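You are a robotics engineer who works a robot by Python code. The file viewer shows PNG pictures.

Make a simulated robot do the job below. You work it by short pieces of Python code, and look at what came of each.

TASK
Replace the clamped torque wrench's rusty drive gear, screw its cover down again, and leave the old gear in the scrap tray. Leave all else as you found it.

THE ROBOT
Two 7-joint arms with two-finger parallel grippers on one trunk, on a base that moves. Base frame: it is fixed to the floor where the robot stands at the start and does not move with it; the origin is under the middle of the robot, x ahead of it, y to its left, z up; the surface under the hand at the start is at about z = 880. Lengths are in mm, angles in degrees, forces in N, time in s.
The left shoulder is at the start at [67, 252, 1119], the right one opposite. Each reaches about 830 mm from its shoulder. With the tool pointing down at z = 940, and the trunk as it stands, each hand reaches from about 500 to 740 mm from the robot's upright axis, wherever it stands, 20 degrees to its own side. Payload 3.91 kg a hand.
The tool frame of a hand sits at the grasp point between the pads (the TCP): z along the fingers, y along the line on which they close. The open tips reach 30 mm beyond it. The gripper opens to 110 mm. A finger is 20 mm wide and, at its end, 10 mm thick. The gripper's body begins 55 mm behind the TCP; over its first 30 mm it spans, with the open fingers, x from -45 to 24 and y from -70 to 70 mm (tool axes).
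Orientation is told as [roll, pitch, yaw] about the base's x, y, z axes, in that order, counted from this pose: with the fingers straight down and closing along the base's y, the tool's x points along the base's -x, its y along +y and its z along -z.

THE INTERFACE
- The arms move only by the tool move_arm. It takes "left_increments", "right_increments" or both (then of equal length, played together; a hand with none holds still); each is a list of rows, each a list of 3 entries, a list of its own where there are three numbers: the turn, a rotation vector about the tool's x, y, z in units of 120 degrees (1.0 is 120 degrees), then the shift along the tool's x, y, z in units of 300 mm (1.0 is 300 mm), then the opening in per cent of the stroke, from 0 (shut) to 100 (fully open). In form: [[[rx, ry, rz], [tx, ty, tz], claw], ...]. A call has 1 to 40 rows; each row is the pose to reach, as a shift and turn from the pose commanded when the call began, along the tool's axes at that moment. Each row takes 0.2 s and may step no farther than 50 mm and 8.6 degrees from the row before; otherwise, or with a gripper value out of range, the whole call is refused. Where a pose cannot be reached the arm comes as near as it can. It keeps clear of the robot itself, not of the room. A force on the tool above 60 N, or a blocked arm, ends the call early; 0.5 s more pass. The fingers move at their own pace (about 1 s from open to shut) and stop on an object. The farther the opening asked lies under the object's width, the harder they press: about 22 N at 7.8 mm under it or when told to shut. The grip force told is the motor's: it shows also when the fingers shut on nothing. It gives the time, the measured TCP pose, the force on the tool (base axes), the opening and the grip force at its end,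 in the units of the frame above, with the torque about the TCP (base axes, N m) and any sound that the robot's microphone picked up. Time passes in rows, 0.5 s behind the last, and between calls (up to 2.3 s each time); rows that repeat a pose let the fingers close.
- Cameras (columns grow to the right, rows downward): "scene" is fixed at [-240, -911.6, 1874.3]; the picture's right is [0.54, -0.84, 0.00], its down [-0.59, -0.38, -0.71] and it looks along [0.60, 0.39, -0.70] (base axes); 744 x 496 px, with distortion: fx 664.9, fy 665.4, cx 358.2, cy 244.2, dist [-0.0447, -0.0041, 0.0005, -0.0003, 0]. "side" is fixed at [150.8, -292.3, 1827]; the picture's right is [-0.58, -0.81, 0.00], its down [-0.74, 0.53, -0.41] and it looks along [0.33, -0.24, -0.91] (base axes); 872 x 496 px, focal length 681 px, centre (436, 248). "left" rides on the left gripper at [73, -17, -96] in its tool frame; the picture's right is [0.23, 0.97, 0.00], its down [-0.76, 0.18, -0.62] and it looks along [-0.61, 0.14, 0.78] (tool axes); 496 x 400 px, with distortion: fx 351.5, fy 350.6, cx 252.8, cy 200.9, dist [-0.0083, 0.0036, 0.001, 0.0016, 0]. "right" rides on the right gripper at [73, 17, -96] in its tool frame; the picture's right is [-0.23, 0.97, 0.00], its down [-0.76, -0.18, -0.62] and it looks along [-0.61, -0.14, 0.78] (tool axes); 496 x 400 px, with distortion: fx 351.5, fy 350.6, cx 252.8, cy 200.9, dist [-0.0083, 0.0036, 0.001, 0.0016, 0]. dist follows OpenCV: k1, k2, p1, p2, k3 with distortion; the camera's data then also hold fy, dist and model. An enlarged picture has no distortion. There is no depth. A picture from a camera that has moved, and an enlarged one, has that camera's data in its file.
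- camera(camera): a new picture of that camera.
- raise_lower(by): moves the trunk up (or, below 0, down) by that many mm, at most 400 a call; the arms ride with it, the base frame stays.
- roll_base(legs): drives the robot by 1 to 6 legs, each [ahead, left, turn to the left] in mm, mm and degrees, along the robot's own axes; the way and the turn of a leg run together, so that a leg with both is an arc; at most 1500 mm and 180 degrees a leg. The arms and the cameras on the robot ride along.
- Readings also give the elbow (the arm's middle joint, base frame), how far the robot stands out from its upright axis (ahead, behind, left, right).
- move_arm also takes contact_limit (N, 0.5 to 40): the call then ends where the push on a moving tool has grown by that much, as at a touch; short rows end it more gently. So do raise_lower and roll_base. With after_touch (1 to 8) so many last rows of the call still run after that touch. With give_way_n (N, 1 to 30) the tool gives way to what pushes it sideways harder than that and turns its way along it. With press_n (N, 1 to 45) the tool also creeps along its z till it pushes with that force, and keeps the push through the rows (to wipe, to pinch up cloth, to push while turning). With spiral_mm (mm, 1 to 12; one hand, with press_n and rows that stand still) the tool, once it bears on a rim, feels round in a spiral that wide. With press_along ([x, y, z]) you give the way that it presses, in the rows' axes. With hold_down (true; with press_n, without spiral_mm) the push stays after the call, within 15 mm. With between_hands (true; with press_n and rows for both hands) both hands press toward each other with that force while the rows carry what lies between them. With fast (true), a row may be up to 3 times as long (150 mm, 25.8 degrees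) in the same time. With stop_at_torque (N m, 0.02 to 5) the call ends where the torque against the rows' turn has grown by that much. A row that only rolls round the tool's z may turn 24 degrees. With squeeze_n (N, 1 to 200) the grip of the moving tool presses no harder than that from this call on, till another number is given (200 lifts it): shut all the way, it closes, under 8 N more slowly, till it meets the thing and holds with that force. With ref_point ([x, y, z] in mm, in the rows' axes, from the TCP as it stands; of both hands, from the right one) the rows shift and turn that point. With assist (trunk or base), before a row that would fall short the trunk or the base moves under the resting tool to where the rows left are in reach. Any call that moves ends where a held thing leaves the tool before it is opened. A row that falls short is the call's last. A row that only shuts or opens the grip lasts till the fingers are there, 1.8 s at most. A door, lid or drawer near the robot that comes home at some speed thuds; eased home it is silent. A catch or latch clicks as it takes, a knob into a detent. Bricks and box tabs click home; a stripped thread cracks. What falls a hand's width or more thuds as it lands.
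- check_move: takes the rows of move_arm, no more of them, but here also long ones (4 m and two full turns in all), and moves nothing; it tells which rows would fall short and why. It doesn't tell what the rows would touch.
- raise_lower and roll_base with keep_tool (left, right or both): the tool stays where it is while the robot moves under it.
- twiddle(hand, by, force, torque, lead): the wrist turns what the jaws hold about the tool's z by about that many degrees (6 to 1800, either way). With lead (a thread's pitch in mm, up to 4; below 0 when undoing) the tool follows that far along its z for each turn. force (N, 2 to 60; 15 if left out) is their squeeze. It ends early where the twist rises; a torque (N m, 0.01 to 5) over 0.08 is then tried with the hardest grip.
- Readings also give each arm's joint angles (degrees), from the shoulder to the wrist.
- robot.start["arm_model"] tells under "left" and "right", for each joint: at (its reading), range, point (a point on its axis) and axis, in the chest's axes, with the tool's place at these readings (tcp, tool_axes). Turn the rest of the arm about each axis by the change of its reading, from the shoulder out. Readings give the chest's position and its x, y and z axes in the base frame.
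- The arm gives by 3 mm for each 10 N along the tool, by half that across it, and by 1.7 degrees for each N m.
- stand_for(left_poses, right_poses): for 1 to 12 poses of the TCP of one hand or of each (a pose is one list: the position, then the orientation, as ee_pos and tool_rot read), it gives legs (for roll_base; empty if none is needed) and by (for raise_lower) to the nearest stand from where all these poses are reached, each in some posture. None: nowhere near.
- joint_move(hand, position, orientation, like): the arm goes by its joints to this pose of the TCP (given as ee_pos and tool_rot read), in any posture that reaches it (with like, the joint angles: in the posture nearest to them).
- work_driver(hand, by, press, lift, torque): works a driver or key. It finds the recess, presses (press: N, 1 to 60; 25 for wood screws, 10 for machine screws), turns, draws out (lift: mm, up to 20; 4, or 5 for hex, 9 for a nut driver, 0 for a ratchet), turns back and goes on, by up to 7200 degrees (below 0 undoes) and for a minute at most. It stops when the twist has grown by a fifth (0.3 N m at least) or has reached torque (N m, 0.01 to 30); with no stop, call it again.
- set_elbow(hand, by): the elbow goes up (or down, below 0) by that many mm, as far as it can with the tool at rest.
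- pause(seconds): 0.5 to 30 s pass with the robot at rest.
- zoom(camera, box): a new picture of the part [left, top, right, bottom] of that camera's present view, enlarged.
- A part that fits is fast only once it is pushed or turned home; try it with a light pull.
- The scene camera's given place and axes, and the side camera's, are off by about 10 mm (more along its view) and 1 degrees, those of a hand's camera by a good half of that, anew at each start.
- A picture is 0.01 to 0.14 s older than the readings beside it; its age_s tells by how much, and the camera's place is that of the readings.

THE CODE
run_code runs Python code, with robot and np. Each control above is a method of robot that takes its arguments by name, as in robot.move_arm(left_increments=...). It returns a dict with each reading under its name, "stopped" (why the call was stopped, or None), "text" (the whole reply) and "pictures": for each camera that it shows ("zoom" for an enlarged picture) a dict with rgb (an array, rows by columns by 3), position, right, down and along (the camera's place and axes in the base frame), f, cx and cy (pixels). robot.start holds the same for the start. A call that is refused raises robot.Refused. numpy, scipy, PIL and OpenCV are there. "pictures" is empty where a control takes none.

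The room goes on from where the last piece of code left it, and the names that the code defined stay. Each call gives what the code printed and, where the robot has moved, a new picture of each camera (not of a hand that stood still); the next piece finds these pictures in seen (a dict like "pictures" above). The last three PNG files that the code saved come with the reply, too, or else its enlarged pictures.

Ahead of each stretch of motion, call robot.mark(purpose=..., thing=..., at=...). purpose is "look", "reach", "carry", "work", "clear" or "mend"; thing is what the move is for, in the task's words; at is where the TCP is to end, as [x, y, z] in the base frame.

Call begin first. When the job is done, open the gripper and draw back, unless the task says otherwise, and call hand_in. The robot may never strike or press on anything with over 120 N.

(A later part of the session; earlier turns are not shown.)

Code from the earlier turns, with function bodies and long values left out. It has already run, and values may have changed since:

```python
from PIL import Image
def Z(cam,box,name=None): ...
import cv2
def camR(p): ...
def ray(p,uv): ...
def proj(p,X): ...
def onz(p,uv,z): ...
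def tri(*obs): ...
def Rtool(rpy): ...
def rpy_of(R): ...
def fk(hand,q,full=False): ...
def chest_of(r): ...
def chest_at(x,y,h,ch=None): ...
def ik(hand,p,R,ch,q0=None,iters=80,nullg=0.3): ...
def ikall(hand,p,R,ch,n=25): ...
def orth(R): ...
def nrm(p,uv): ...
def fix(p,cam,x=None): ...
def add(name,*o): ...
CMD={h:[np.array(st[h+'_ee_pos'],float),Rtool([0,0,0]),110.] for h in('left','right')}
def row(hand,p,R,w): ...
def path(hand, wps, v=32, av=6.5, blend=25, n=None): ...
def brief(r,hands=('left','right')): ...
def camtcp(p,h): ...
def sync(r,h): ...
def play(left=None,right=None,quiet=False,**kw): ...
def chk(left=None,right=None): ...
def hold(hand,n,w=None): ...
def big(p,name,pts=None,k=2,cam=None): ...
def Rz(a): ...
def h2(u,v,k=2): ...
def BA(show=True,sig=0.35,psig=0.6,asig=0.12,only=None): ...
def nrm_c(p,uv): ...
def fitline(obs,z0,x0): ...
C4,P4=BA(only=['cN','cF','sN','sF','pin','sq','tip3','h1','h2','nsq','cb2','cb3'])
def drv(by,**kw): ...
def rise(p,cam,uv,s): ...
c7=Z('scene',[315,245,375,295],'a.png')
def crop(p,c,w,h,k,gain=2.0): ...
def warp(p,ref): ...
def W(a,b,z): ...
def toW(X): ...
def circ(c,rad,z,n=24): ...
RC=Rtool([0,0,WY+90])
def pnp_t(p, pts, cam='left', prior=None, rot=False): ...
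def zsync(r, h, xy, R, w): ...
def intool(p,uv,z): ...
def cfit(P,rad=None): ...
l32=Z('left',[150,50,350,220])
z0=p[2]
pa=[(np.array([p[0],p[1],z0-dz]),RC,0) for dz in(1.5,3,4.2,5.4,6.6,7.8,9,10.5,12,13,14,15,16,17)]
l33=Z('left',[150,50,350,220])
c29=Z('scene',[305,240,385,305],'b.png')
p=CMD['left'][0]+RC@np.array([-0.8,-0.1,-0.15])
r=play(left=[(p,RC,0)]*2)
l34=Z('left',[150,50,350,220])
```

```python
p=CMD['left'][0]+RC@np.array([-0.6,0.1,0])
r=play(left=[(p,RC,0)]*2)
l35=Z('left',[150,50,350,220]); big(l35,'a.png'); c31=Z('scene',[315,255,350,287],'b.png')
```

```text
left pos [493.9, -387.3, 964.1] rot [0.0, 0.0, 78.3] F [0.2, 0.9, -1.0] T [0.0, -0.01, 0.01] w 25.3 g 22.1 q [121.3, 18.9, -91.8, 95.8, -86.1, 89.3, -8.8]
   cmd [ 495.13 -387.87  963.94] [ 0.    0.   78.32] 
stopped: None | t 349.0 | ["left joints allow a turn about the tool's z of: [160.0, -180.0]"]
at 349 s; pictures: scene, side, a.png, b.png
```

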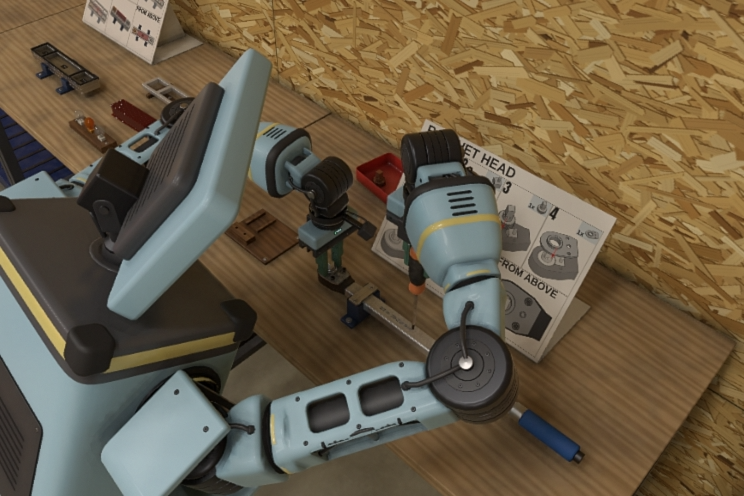

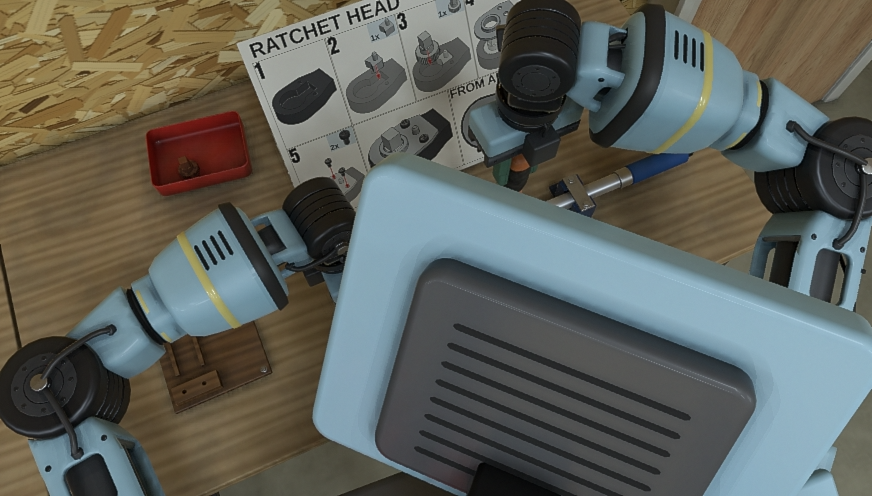

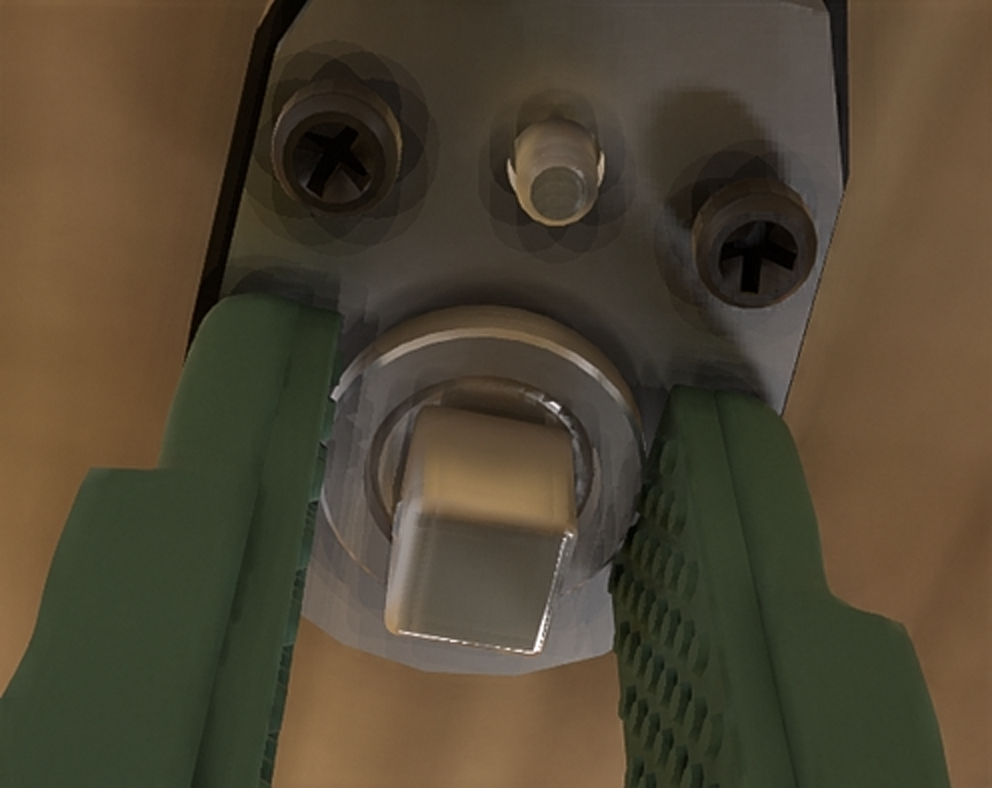

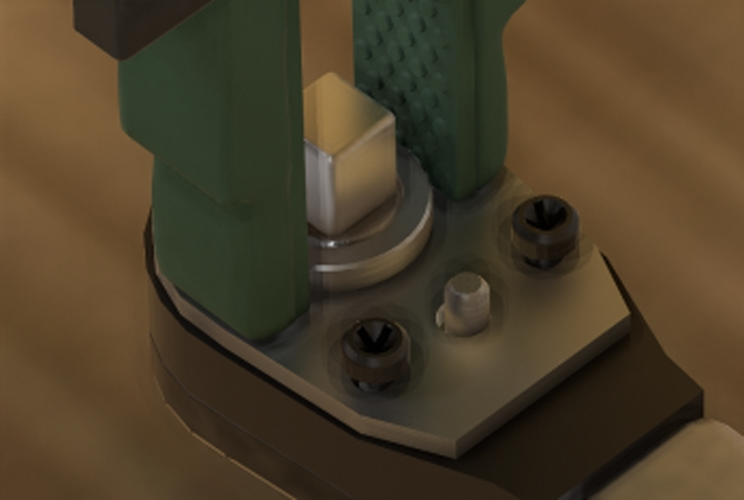

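```python
p=CMD['left'][0]
Rw=Rtool([0,-25,-55]); pW=np.array([422,-331,1000.])
robot.mark(purpose='clear',thing='cover',at=list(pW))
r=play(left=[(p,RC,33)],quiet=True)
pa=path('left',[(p+[0,0,32],None,38),(pW,Rw,70)],v=16,av=7.6,blend=10); n=len(pa); print(n)
RD=Rtool([0,0,170]); pr=np.array([475.4,-408.2,1131.5])
pb=path('right',[(pr+[-2,-10,17],RD,None),(pr,None,None)],v=22,blend=10); print(len(pb))
k=n-6; pb=hold('right',k)+pb; pa=pa+[pa[-1]]*(len(pb)-n)
chk(left=pa,right=pb)
robot.mark(purpose='carry',thing='screwdriver to the near cover screw',at=list(pr))
r=play(left=pa,right=pb)
c32=Z('scene',[315,245,375,295],'a.png'); l36=Z('left',[190,135,310,235]); big(l36,'b.png'); r5=Z('right',[205,5,295,80]); big(r5,'c.png')
```

```text
22
12
every row is in reach
left pos [421.7, -330.2, 1000.0] rot [0.1, -24.8, -55.1] F [-0.1, 1.1, -0.7] T [-0.02, -0.03, 0.0] w 69.4 g 0.1 q [127.6, 37.9, -92.2, 134.0, -102.6, 74.4, -119.7]
   cmd [ 422. -331. 1000.] [  0. -25. -55.] 
right pos [475.6, -407.8, 1131.3] rot [-0.2, 0.2, 169.8] F [0.3, -0.3, -0.5] T [0.01, 0.01, -0.03] w 29.3 g 22.1 q [140.2, 8.4, -87.8, 81.8, 111.7, -98.3, -110.6]
   cmd [ 475.4 -408.2 1131.5] [  0.   0. 170.] 
stopped: None | t 356.2 | ["left joints allow a turn about the tool's z of: [50.0, -300.0]", "right joints allow a turn about the tool's z of: [300.0, -60.0]"]
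at 356 s; pictures: scene, right, left, side, a.png, b.png, c.png
```

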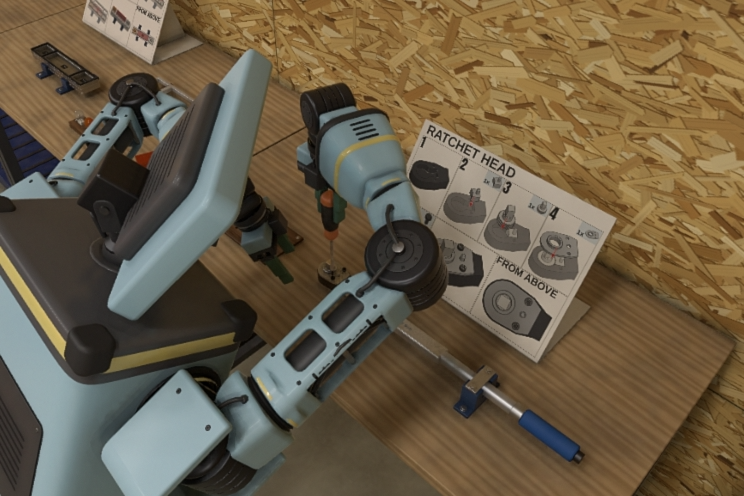

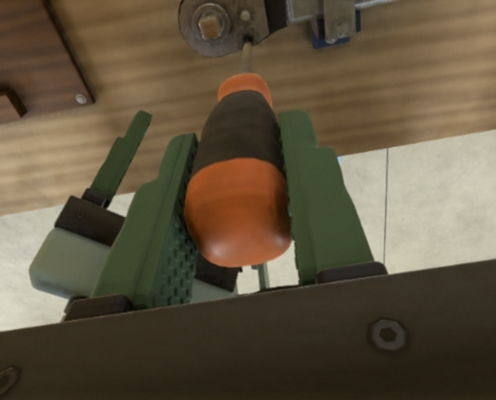

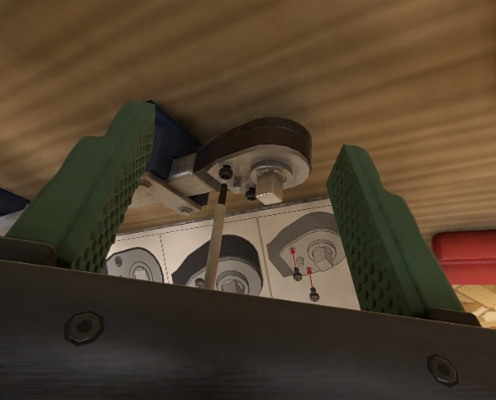

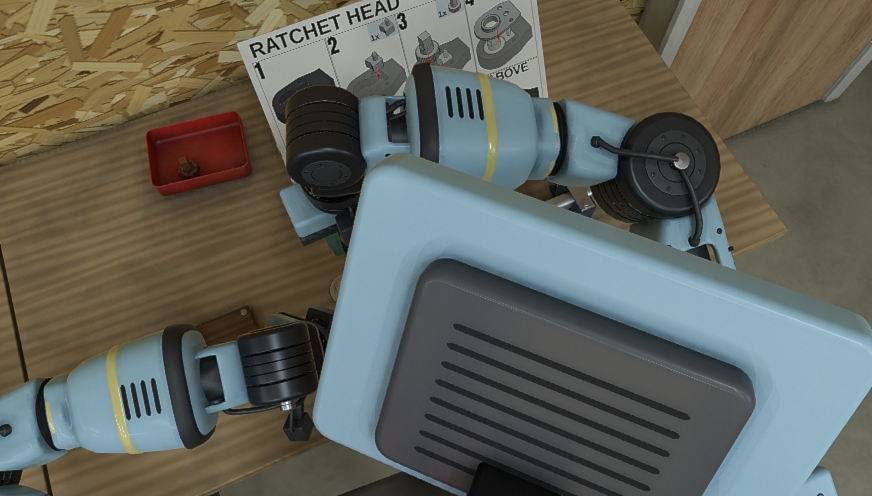

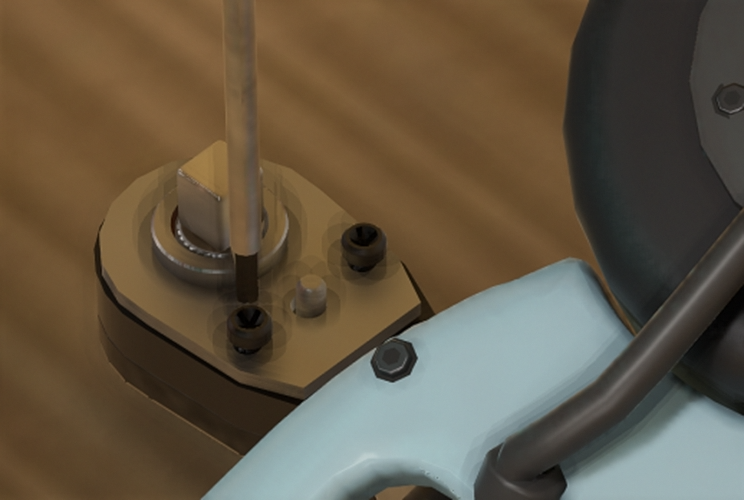

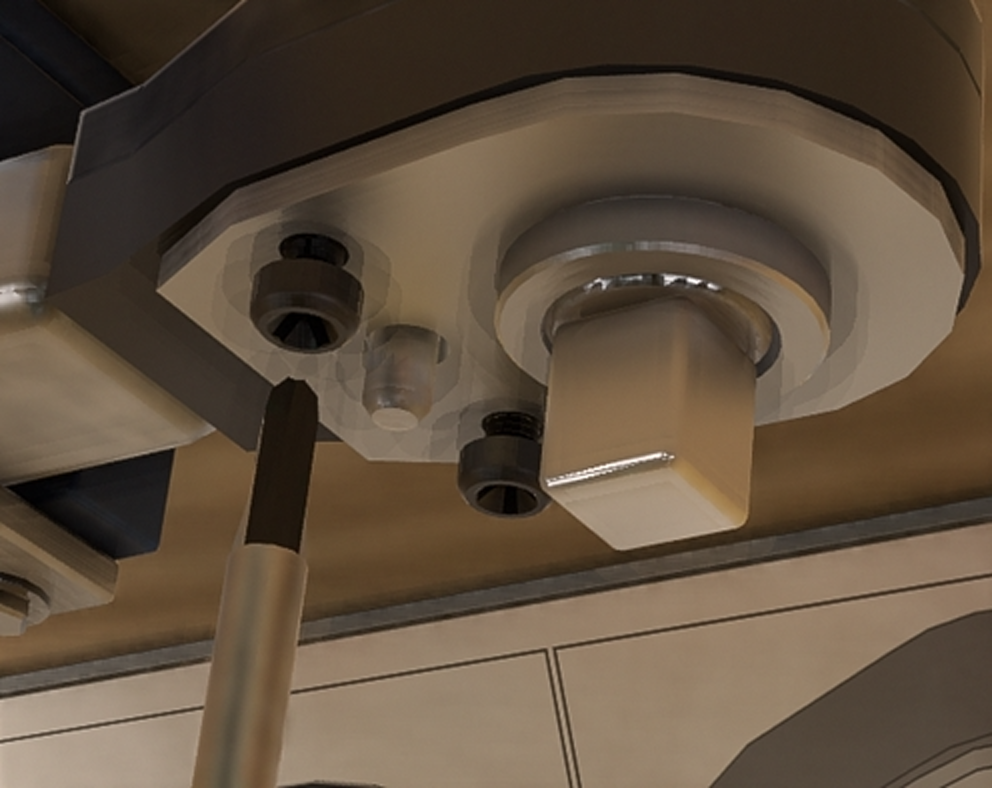

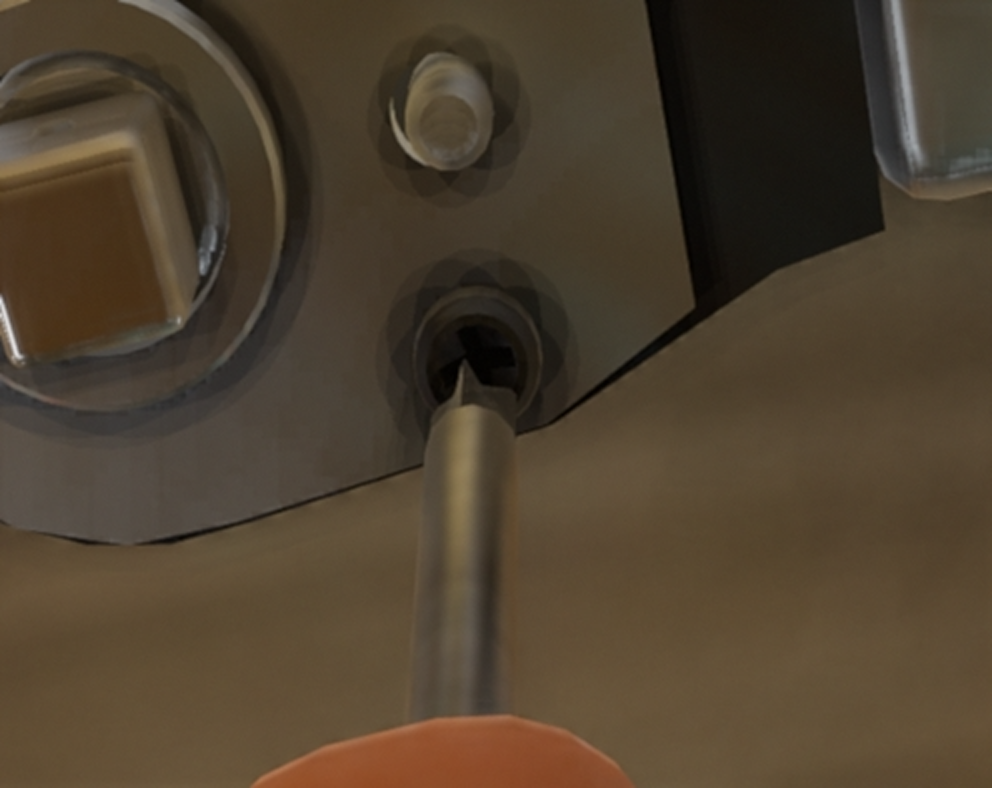

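```python
robot.mark(purpose='work',thing='near cover screw',at=list(pr-[0,0,11]))
r=drv(2000)
c33=Z('scene',[315,245,375,295],'a.png'); l37=Z('left',[190,135,310,235]); big(l37,'b.png')
```

```text
right pos [472.7, -406.0, 1125.9] rot [-0.1, -0.1, -69.4] F [-0.3, -0.4, -1.7] T [0.02, 0.0, -0.01] w 29.3 g 21.5 q [145.8, 8.0, -95.7, 82.0, 118.1, -92.7, 126.4]
   cmd [ 472.7 -406.  1125.9] [ -0.1  -0.1 -69.4] 
stopped: None | t 407.6 | ['turned: 513.0']
wall 36
at 408 s; pictures: scene, right, side, a.png, b.png
```

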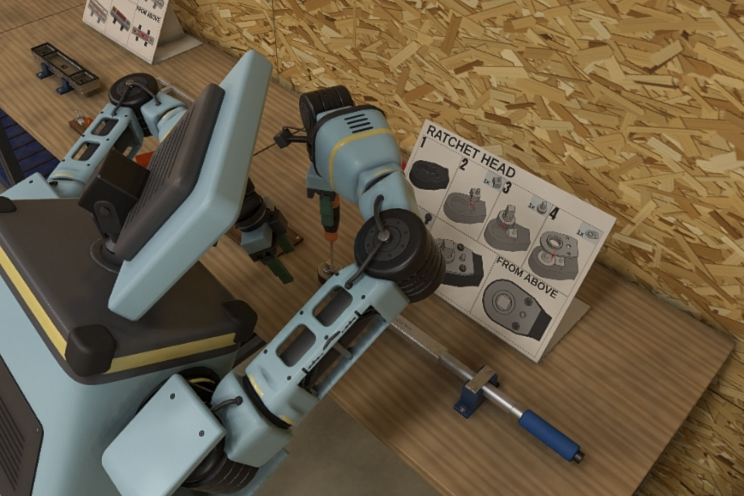

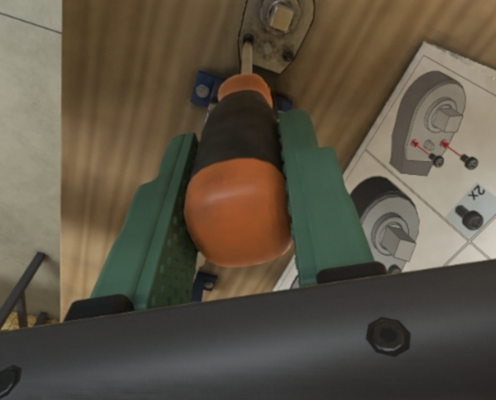

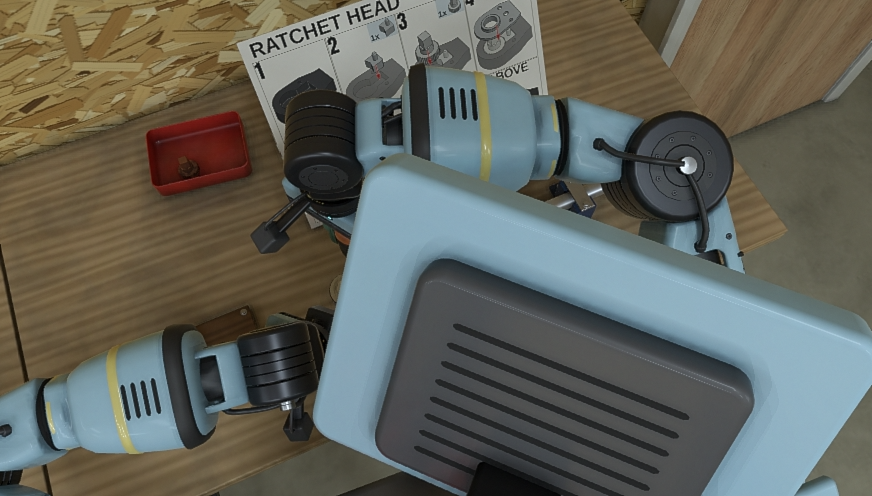

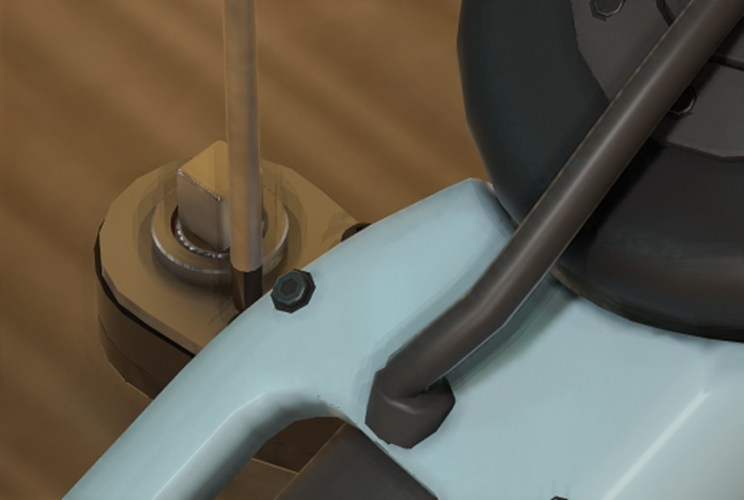

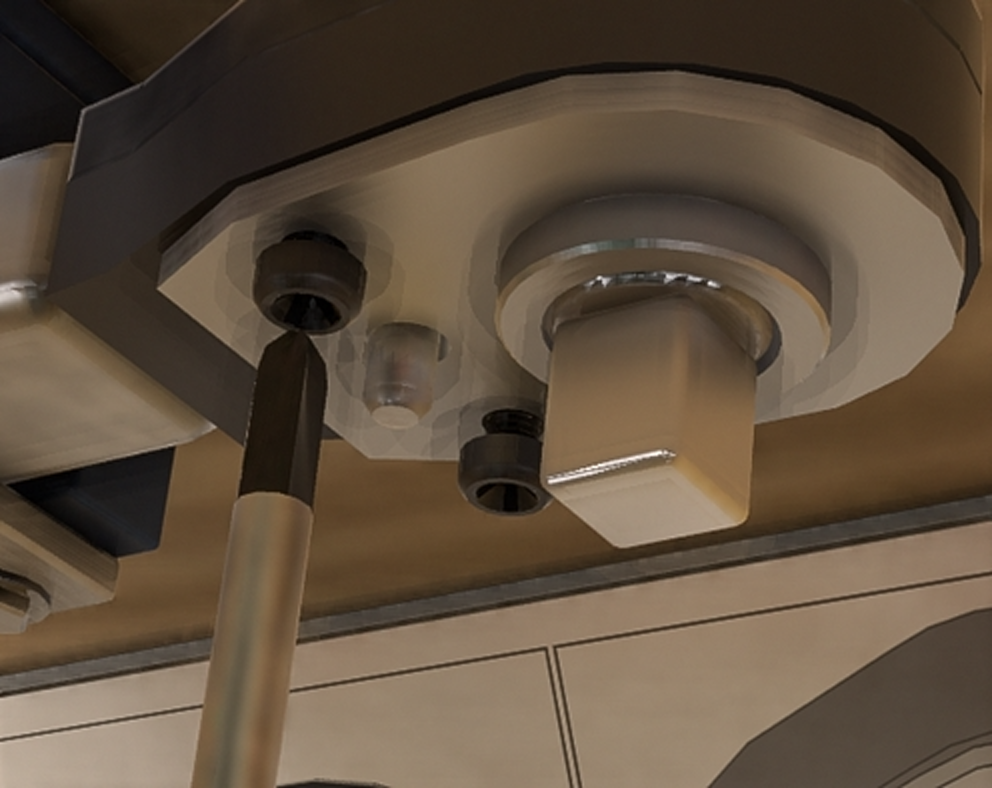

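```python
r=drv(1500)
c34=Z('scene',[315,245,375,295],'a.png'); l38=Z('left',[190,135,310,235]); big(l38,'b.png')
```

```text
right pos [473.5, -407.2, 1118.9] rot [-0.6, 0.2, 38.6] F [-0.1, 0.8, 0.4] T [-0.02, -0.01, -0.01] w 29.3 g 21.8 q [138.3, 8.3, -86.0, 82.9, 109.4, -99.7, 22.2]
   cmd [ 473.5 -407.2 1118.9] [-0.6  0.2 38.6] 
stopped: the twist has grown | t 453.6 | ['turned: 805.0', 'stopped: the twist has grown']
wall 37
at 454 s; pictures: scene, right, side, a.png, b.png
```

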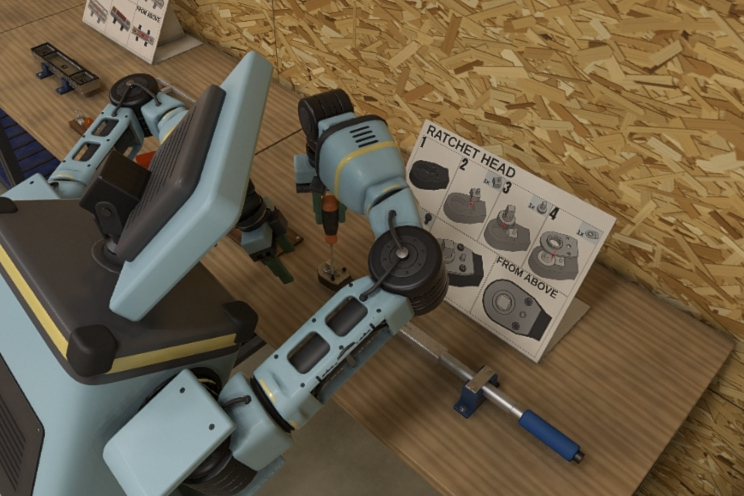

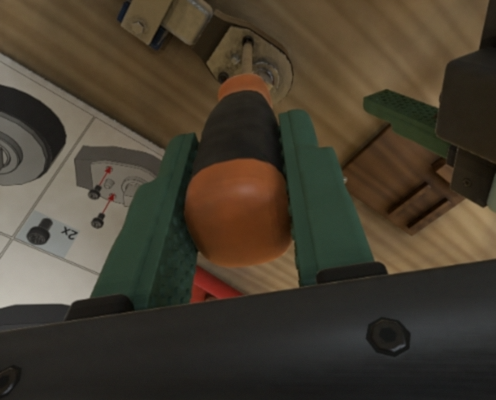

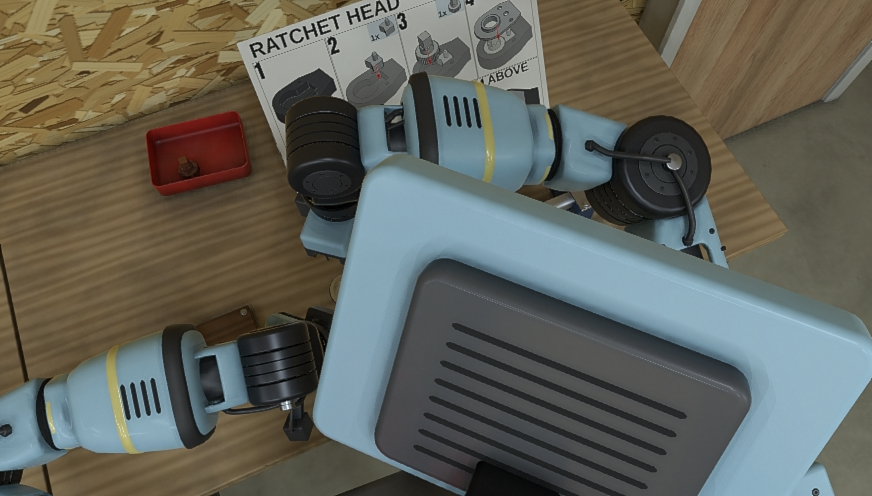

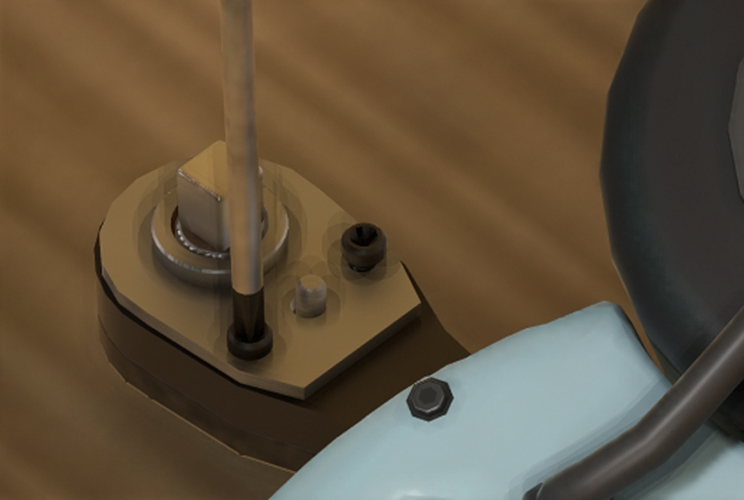

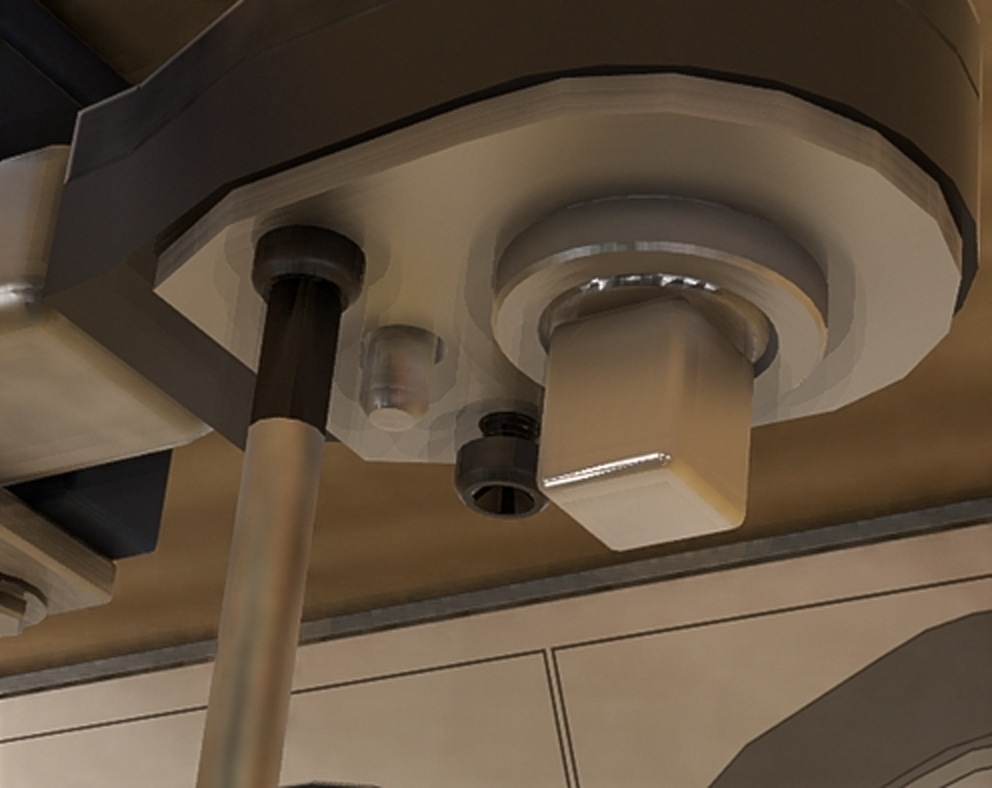

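```python
Image.fromarray(np.hstack([crop(p,(250,340),40,40,5) for p in(c7,c34)])).save('a.png')
l39=Z('left',[205,152,250,188]); im=np.clip(cv2.resize(l39['rgb'],None,fx=2,fy=2,interpolation=cv2.INTER_CUBIC).astype(float)*1.8,0,255).astype(np.uint8); Image.fromarray(im).save('b.png')
print(r['text'])
```

```text
time_s: 453.6
left_ee_pos: [421.9, -330.1, 999.9]
left_tool_rot: [0.1, -24.8, -55.1]
left_force: [0.1, -0.6, -0.4]
left_ft_torque: [0.01, -0.04, -0.02]
left_grip_width: 69.4
left_grip_force: 0.0
left_joint angles: [128.1, 37.9, -91.8, 134.0, -102.1, 74.6, -119.8]
left_elbow: [462.6, 31.7, 1181.5]
right_ee_pos: [473.5, -407.2, 1118.9]
right_tool_rot: [-0.6, 0.2, 38.6]
right_force: [-0.1, 0.8, 0.4]
right_ft_torque: [-0.02, -0.01, -0.01]
right_grip_width: 29.3
right_grip_force: 21.8
right_joint angles: [138.3, 8.3, -86.0, 82.9, 109.4, -99.7, 22.2]
right_elbow: [301.3, -654.9, 1251.6]
trunk travel left (down, up): [-393.0, 121.0]
robot x, y, heading: [17.1, -291.8, -16.1]
stands out: [532.0, 293.0, 496.0, 333.0]
chest position: [60.5, -302.8, 1139.8]
chest axes: [[0.8526, -0.2464, -0.4609], [0.2776, 0.9607, -0.0001], [0.4428, -0.1279, 0.8875]]
turned: 805.0
stopped: the twist has grown
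at 454 s; pictures: a.png, b.png
```

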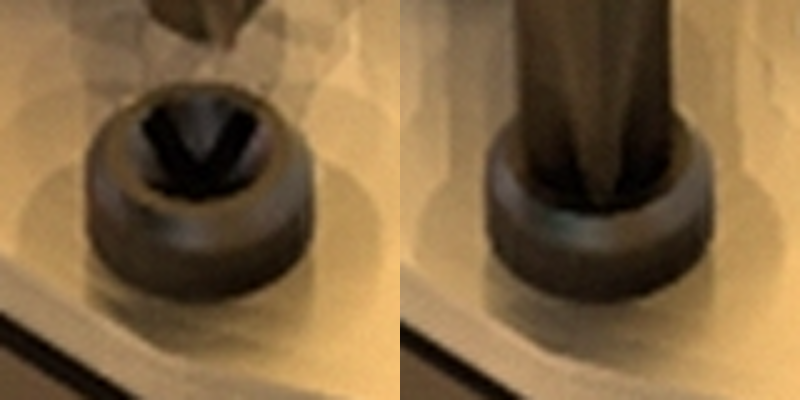

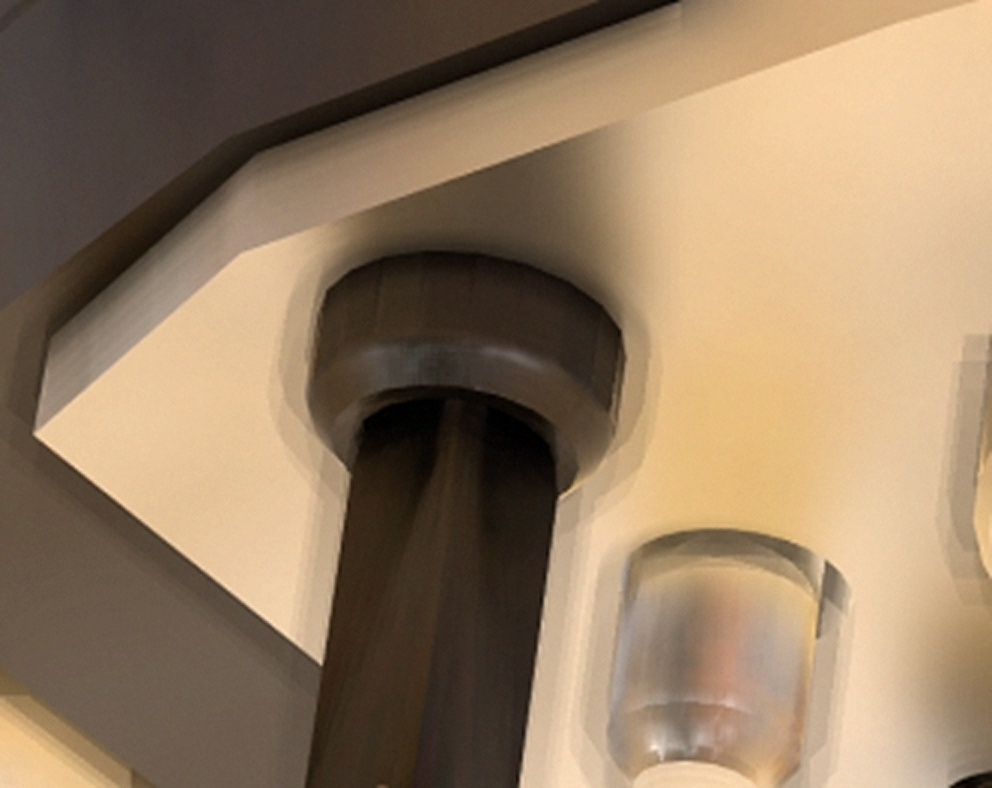

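```python
RD=Rtool([0,0,38.6]); p0=CMD['right'][0].copy(); R_=CMD['right'][1]
pr=np.array([505.7,-414.3,1131.5])
robot.mark(purpose='carry',thing='screwdriver to the far cover screw',at=list(pr))
pa=[(p0-R_[:,2]*3,R_,0),(p0-R_[:,2]*9,R_,0),(np.array([477,-408.3,1135]),RD,0),(np.array([486,-410.3,1137]),RD,0),(np.array([498,-412.8,1137]),RD,0),(np.array([504.6,-414.1,1134.5]),RD,0),(pr,RD,0)]
r=play(right=pa)
c35=Z('scene',[315,245,375,295],'a.png'); l40=Z('left',[200,145,300,230]); big(l40,'b.png'); r6=Z('right',[205,5,295,80]); big(r6,'c.png')
```

```text
right pos [505.7, -415.4, 1131.1] rot [-0.1, 0.3, 38.6] F [-0.4, -0.5, -1.1] T [0.01, -0.01, -0.02] w 29.3 g 21.9 q [138.0, 5.3, -85.6, 72.5, 108.0, -102.1, 15.3]
   cmd [ 505.7 -414.3 1131.5] [ 0.   0.  38.6] 
stopped: None | t 455.3 | ["right joints allow a turn about the tool's z of: [180.0, -190.0]"]
at 455 s; pictures: scene, right, side, a.png, b.png, c.png
```

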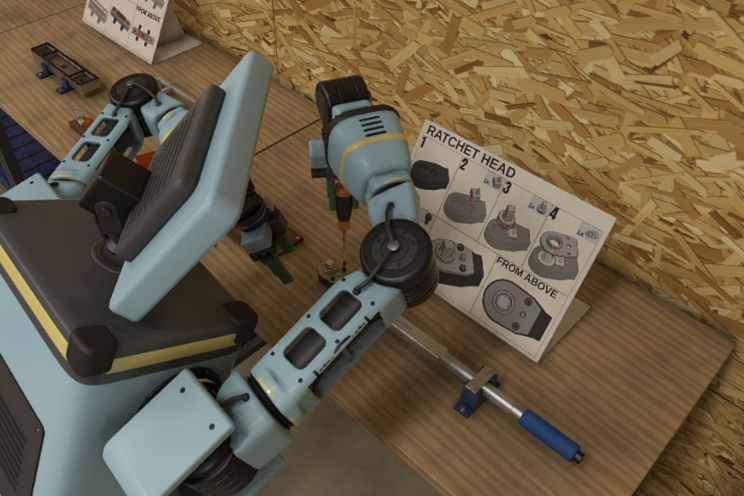

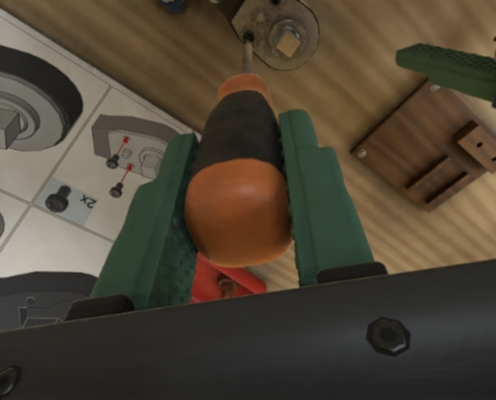

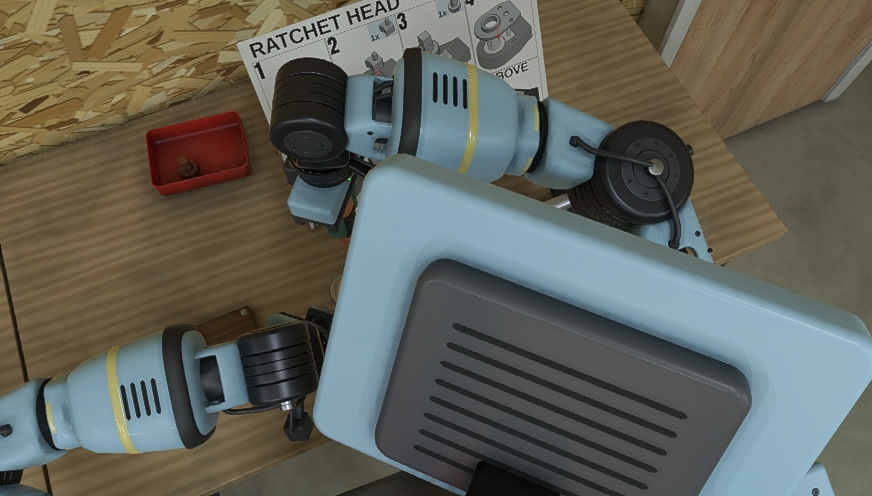

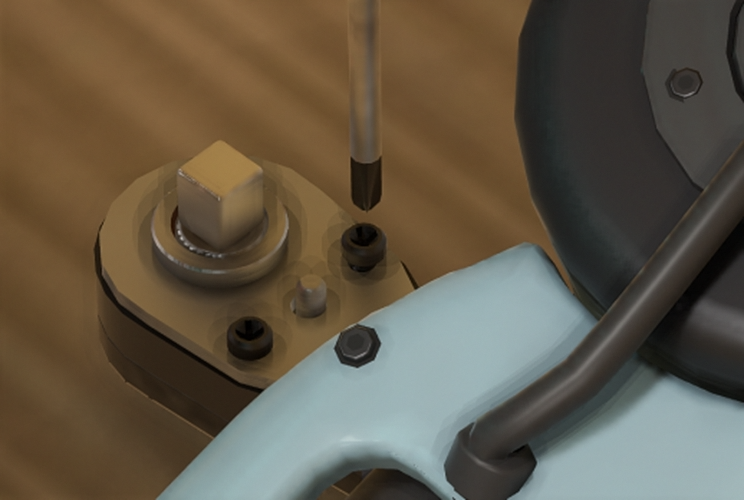

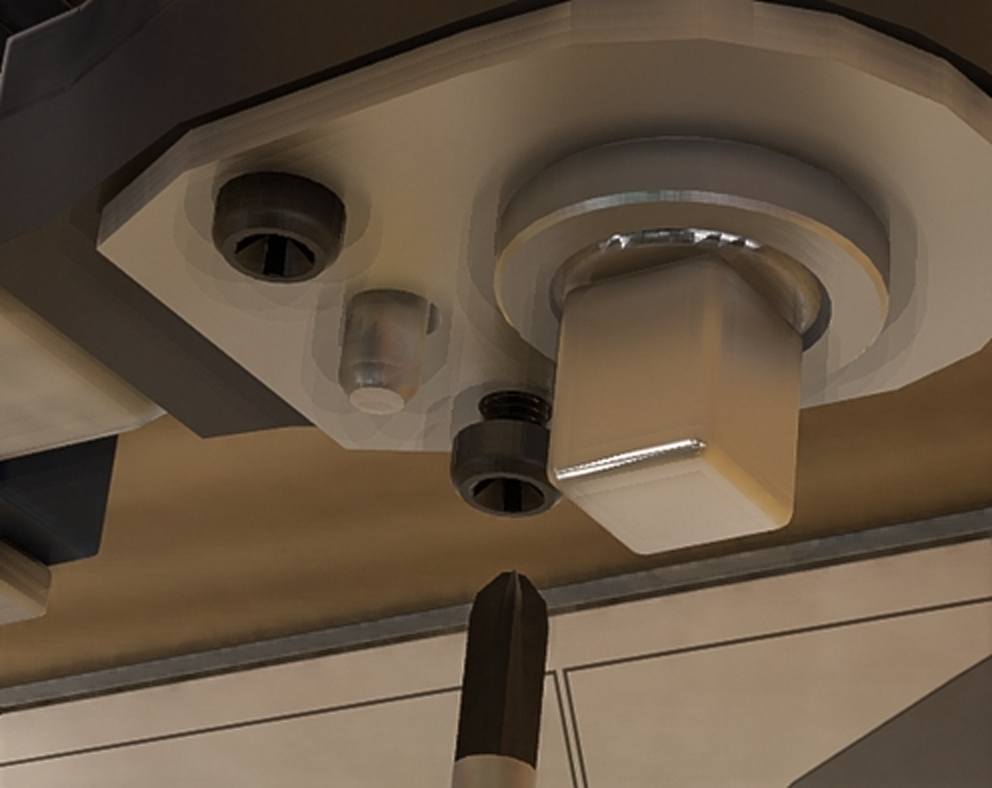

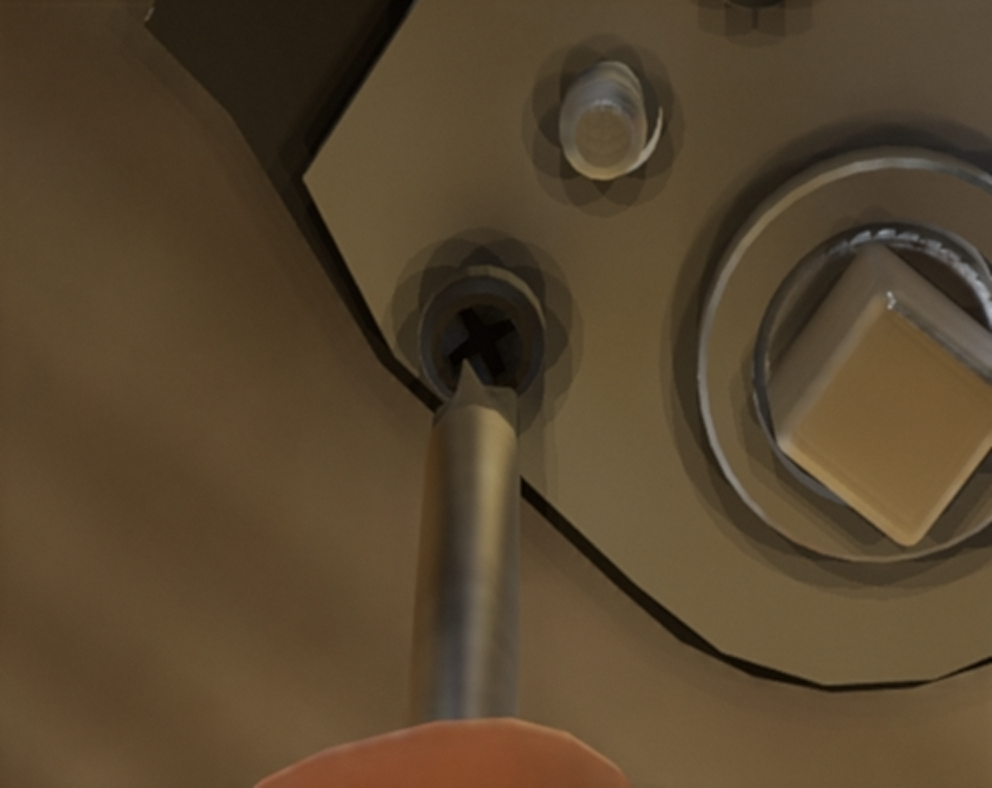

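```python
robot.mark(purpose='work',thing='far cover screw',at=list(pr-[0,0,11]))
r=drv(2000)
c36=Z('scene',[315,245,375,295],'a.png'); l41=Z('left',[200,145,300,230]); big(l41,'b.png')
```

```text
right pos [505.6, -414.9, 1125.1] rot [0.0, 0.3, -98.8] F [-0.5, 0.3, -1.4] T [-0.01, -0.02, -0.05] w 29.3 g 22.3 q [141.4, 6.0, -92.4, 74.0, 113.3, -96.5, 151.5]
   cmd [ 505.6 -414.9 1125.1] [ -0.    0.3 -98.8] 
stopped: None | t 508.8 | ['turned: 665.0']
wall 38
at 509 s; pictures: scene, right, side, a.png, b.png
```

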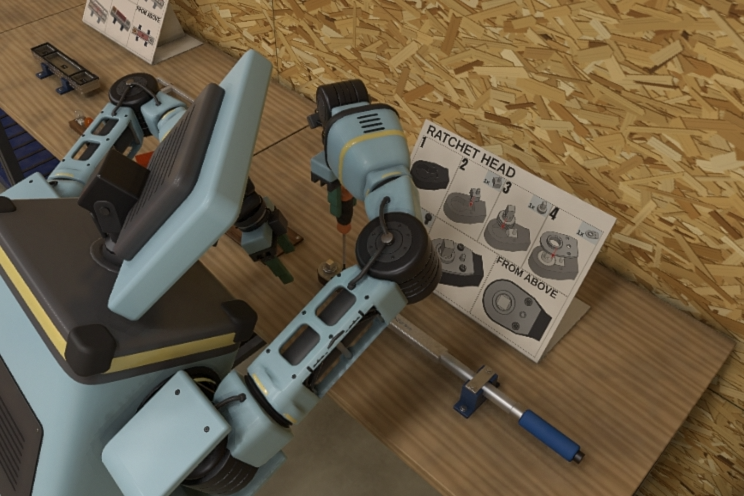

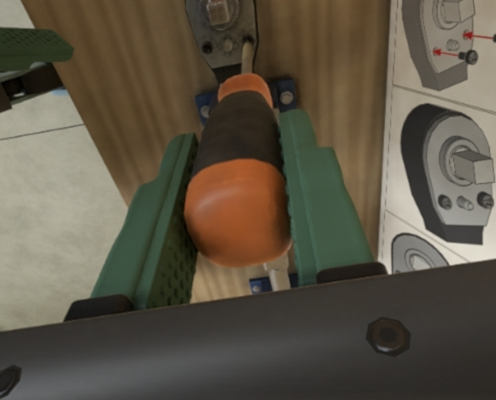

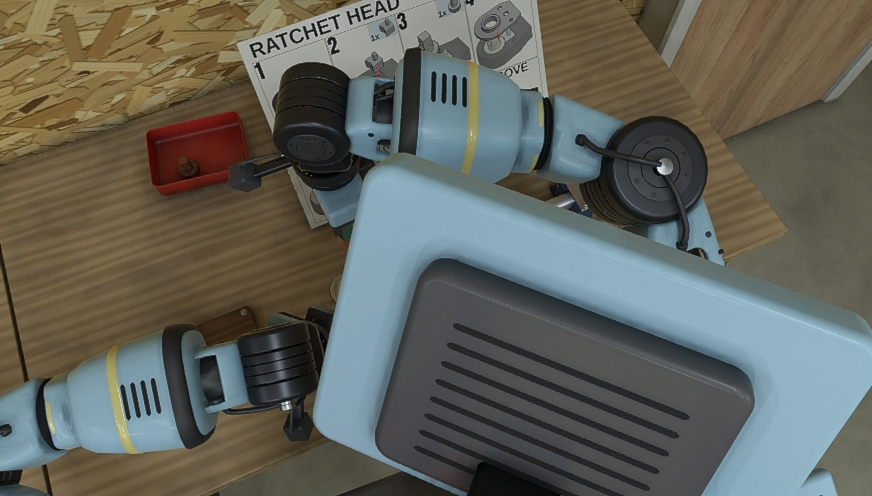

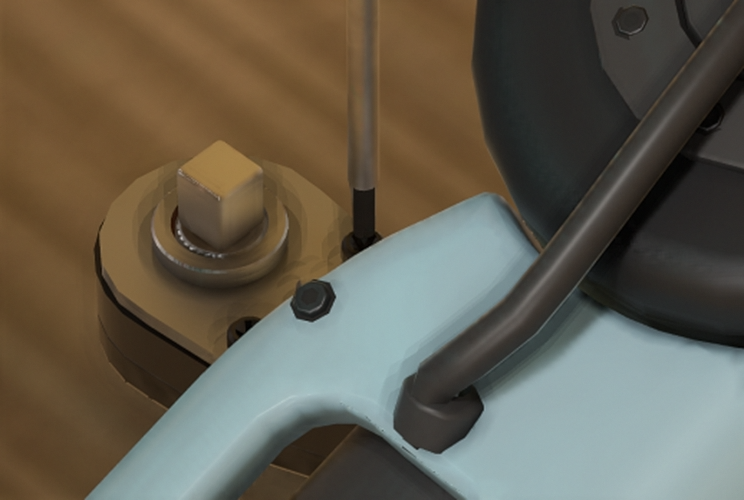

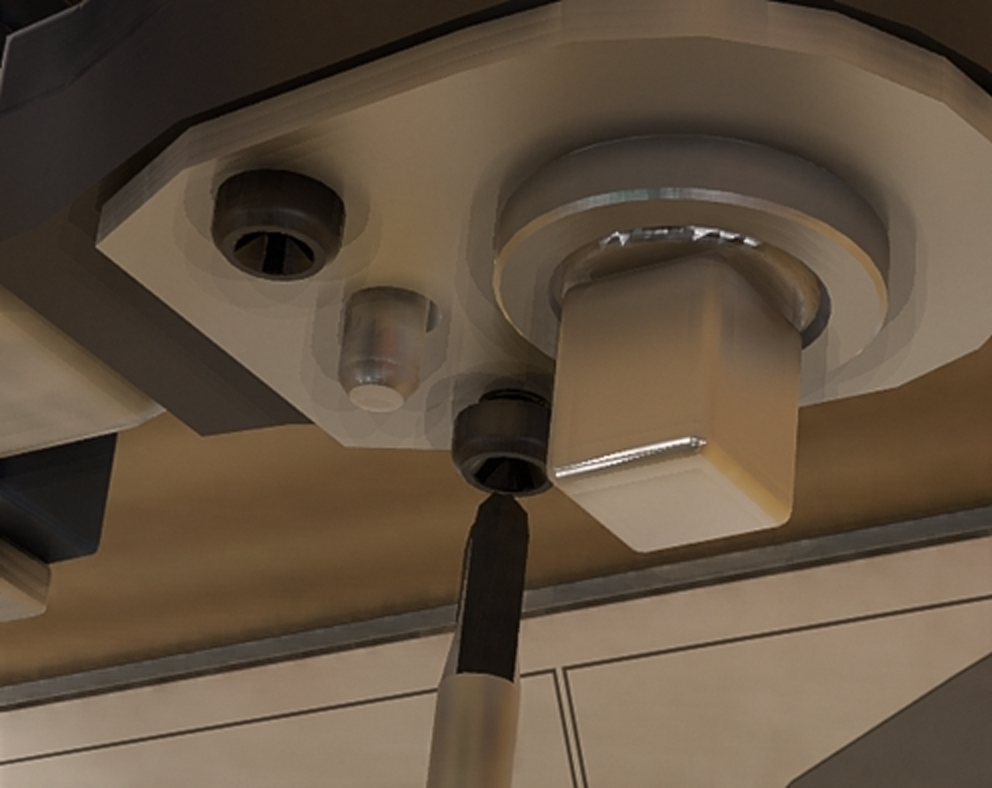

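```python
r=drv(1400)
c37=Z('scene',[315,245,375,295],'a.png'); l42=Z('left',[200,145,300,230]); big(l42,'b.png')
```

```text
right pos [505.1, -412.1, 1118.8] rot [0.1, 0.2, -81.7] F [-0.5, 0.1, -1.3] T [-0.01, -0.04, -0.03] w 29.3 g 21.6 q [137.3, 6.2, -89.4, 75.0, 109.3, -97.7, 135.8]
   cmd [ 505.1 -412.1 1118.8] [  0.1   0.2 -81.7] 
stopped: the twist has grown | t 542.7 | ['turned: 801.0', 'stopped: the twist has grown']
wall 29
at 543 s; pictures: scene, right, side, a.png, b.png
```

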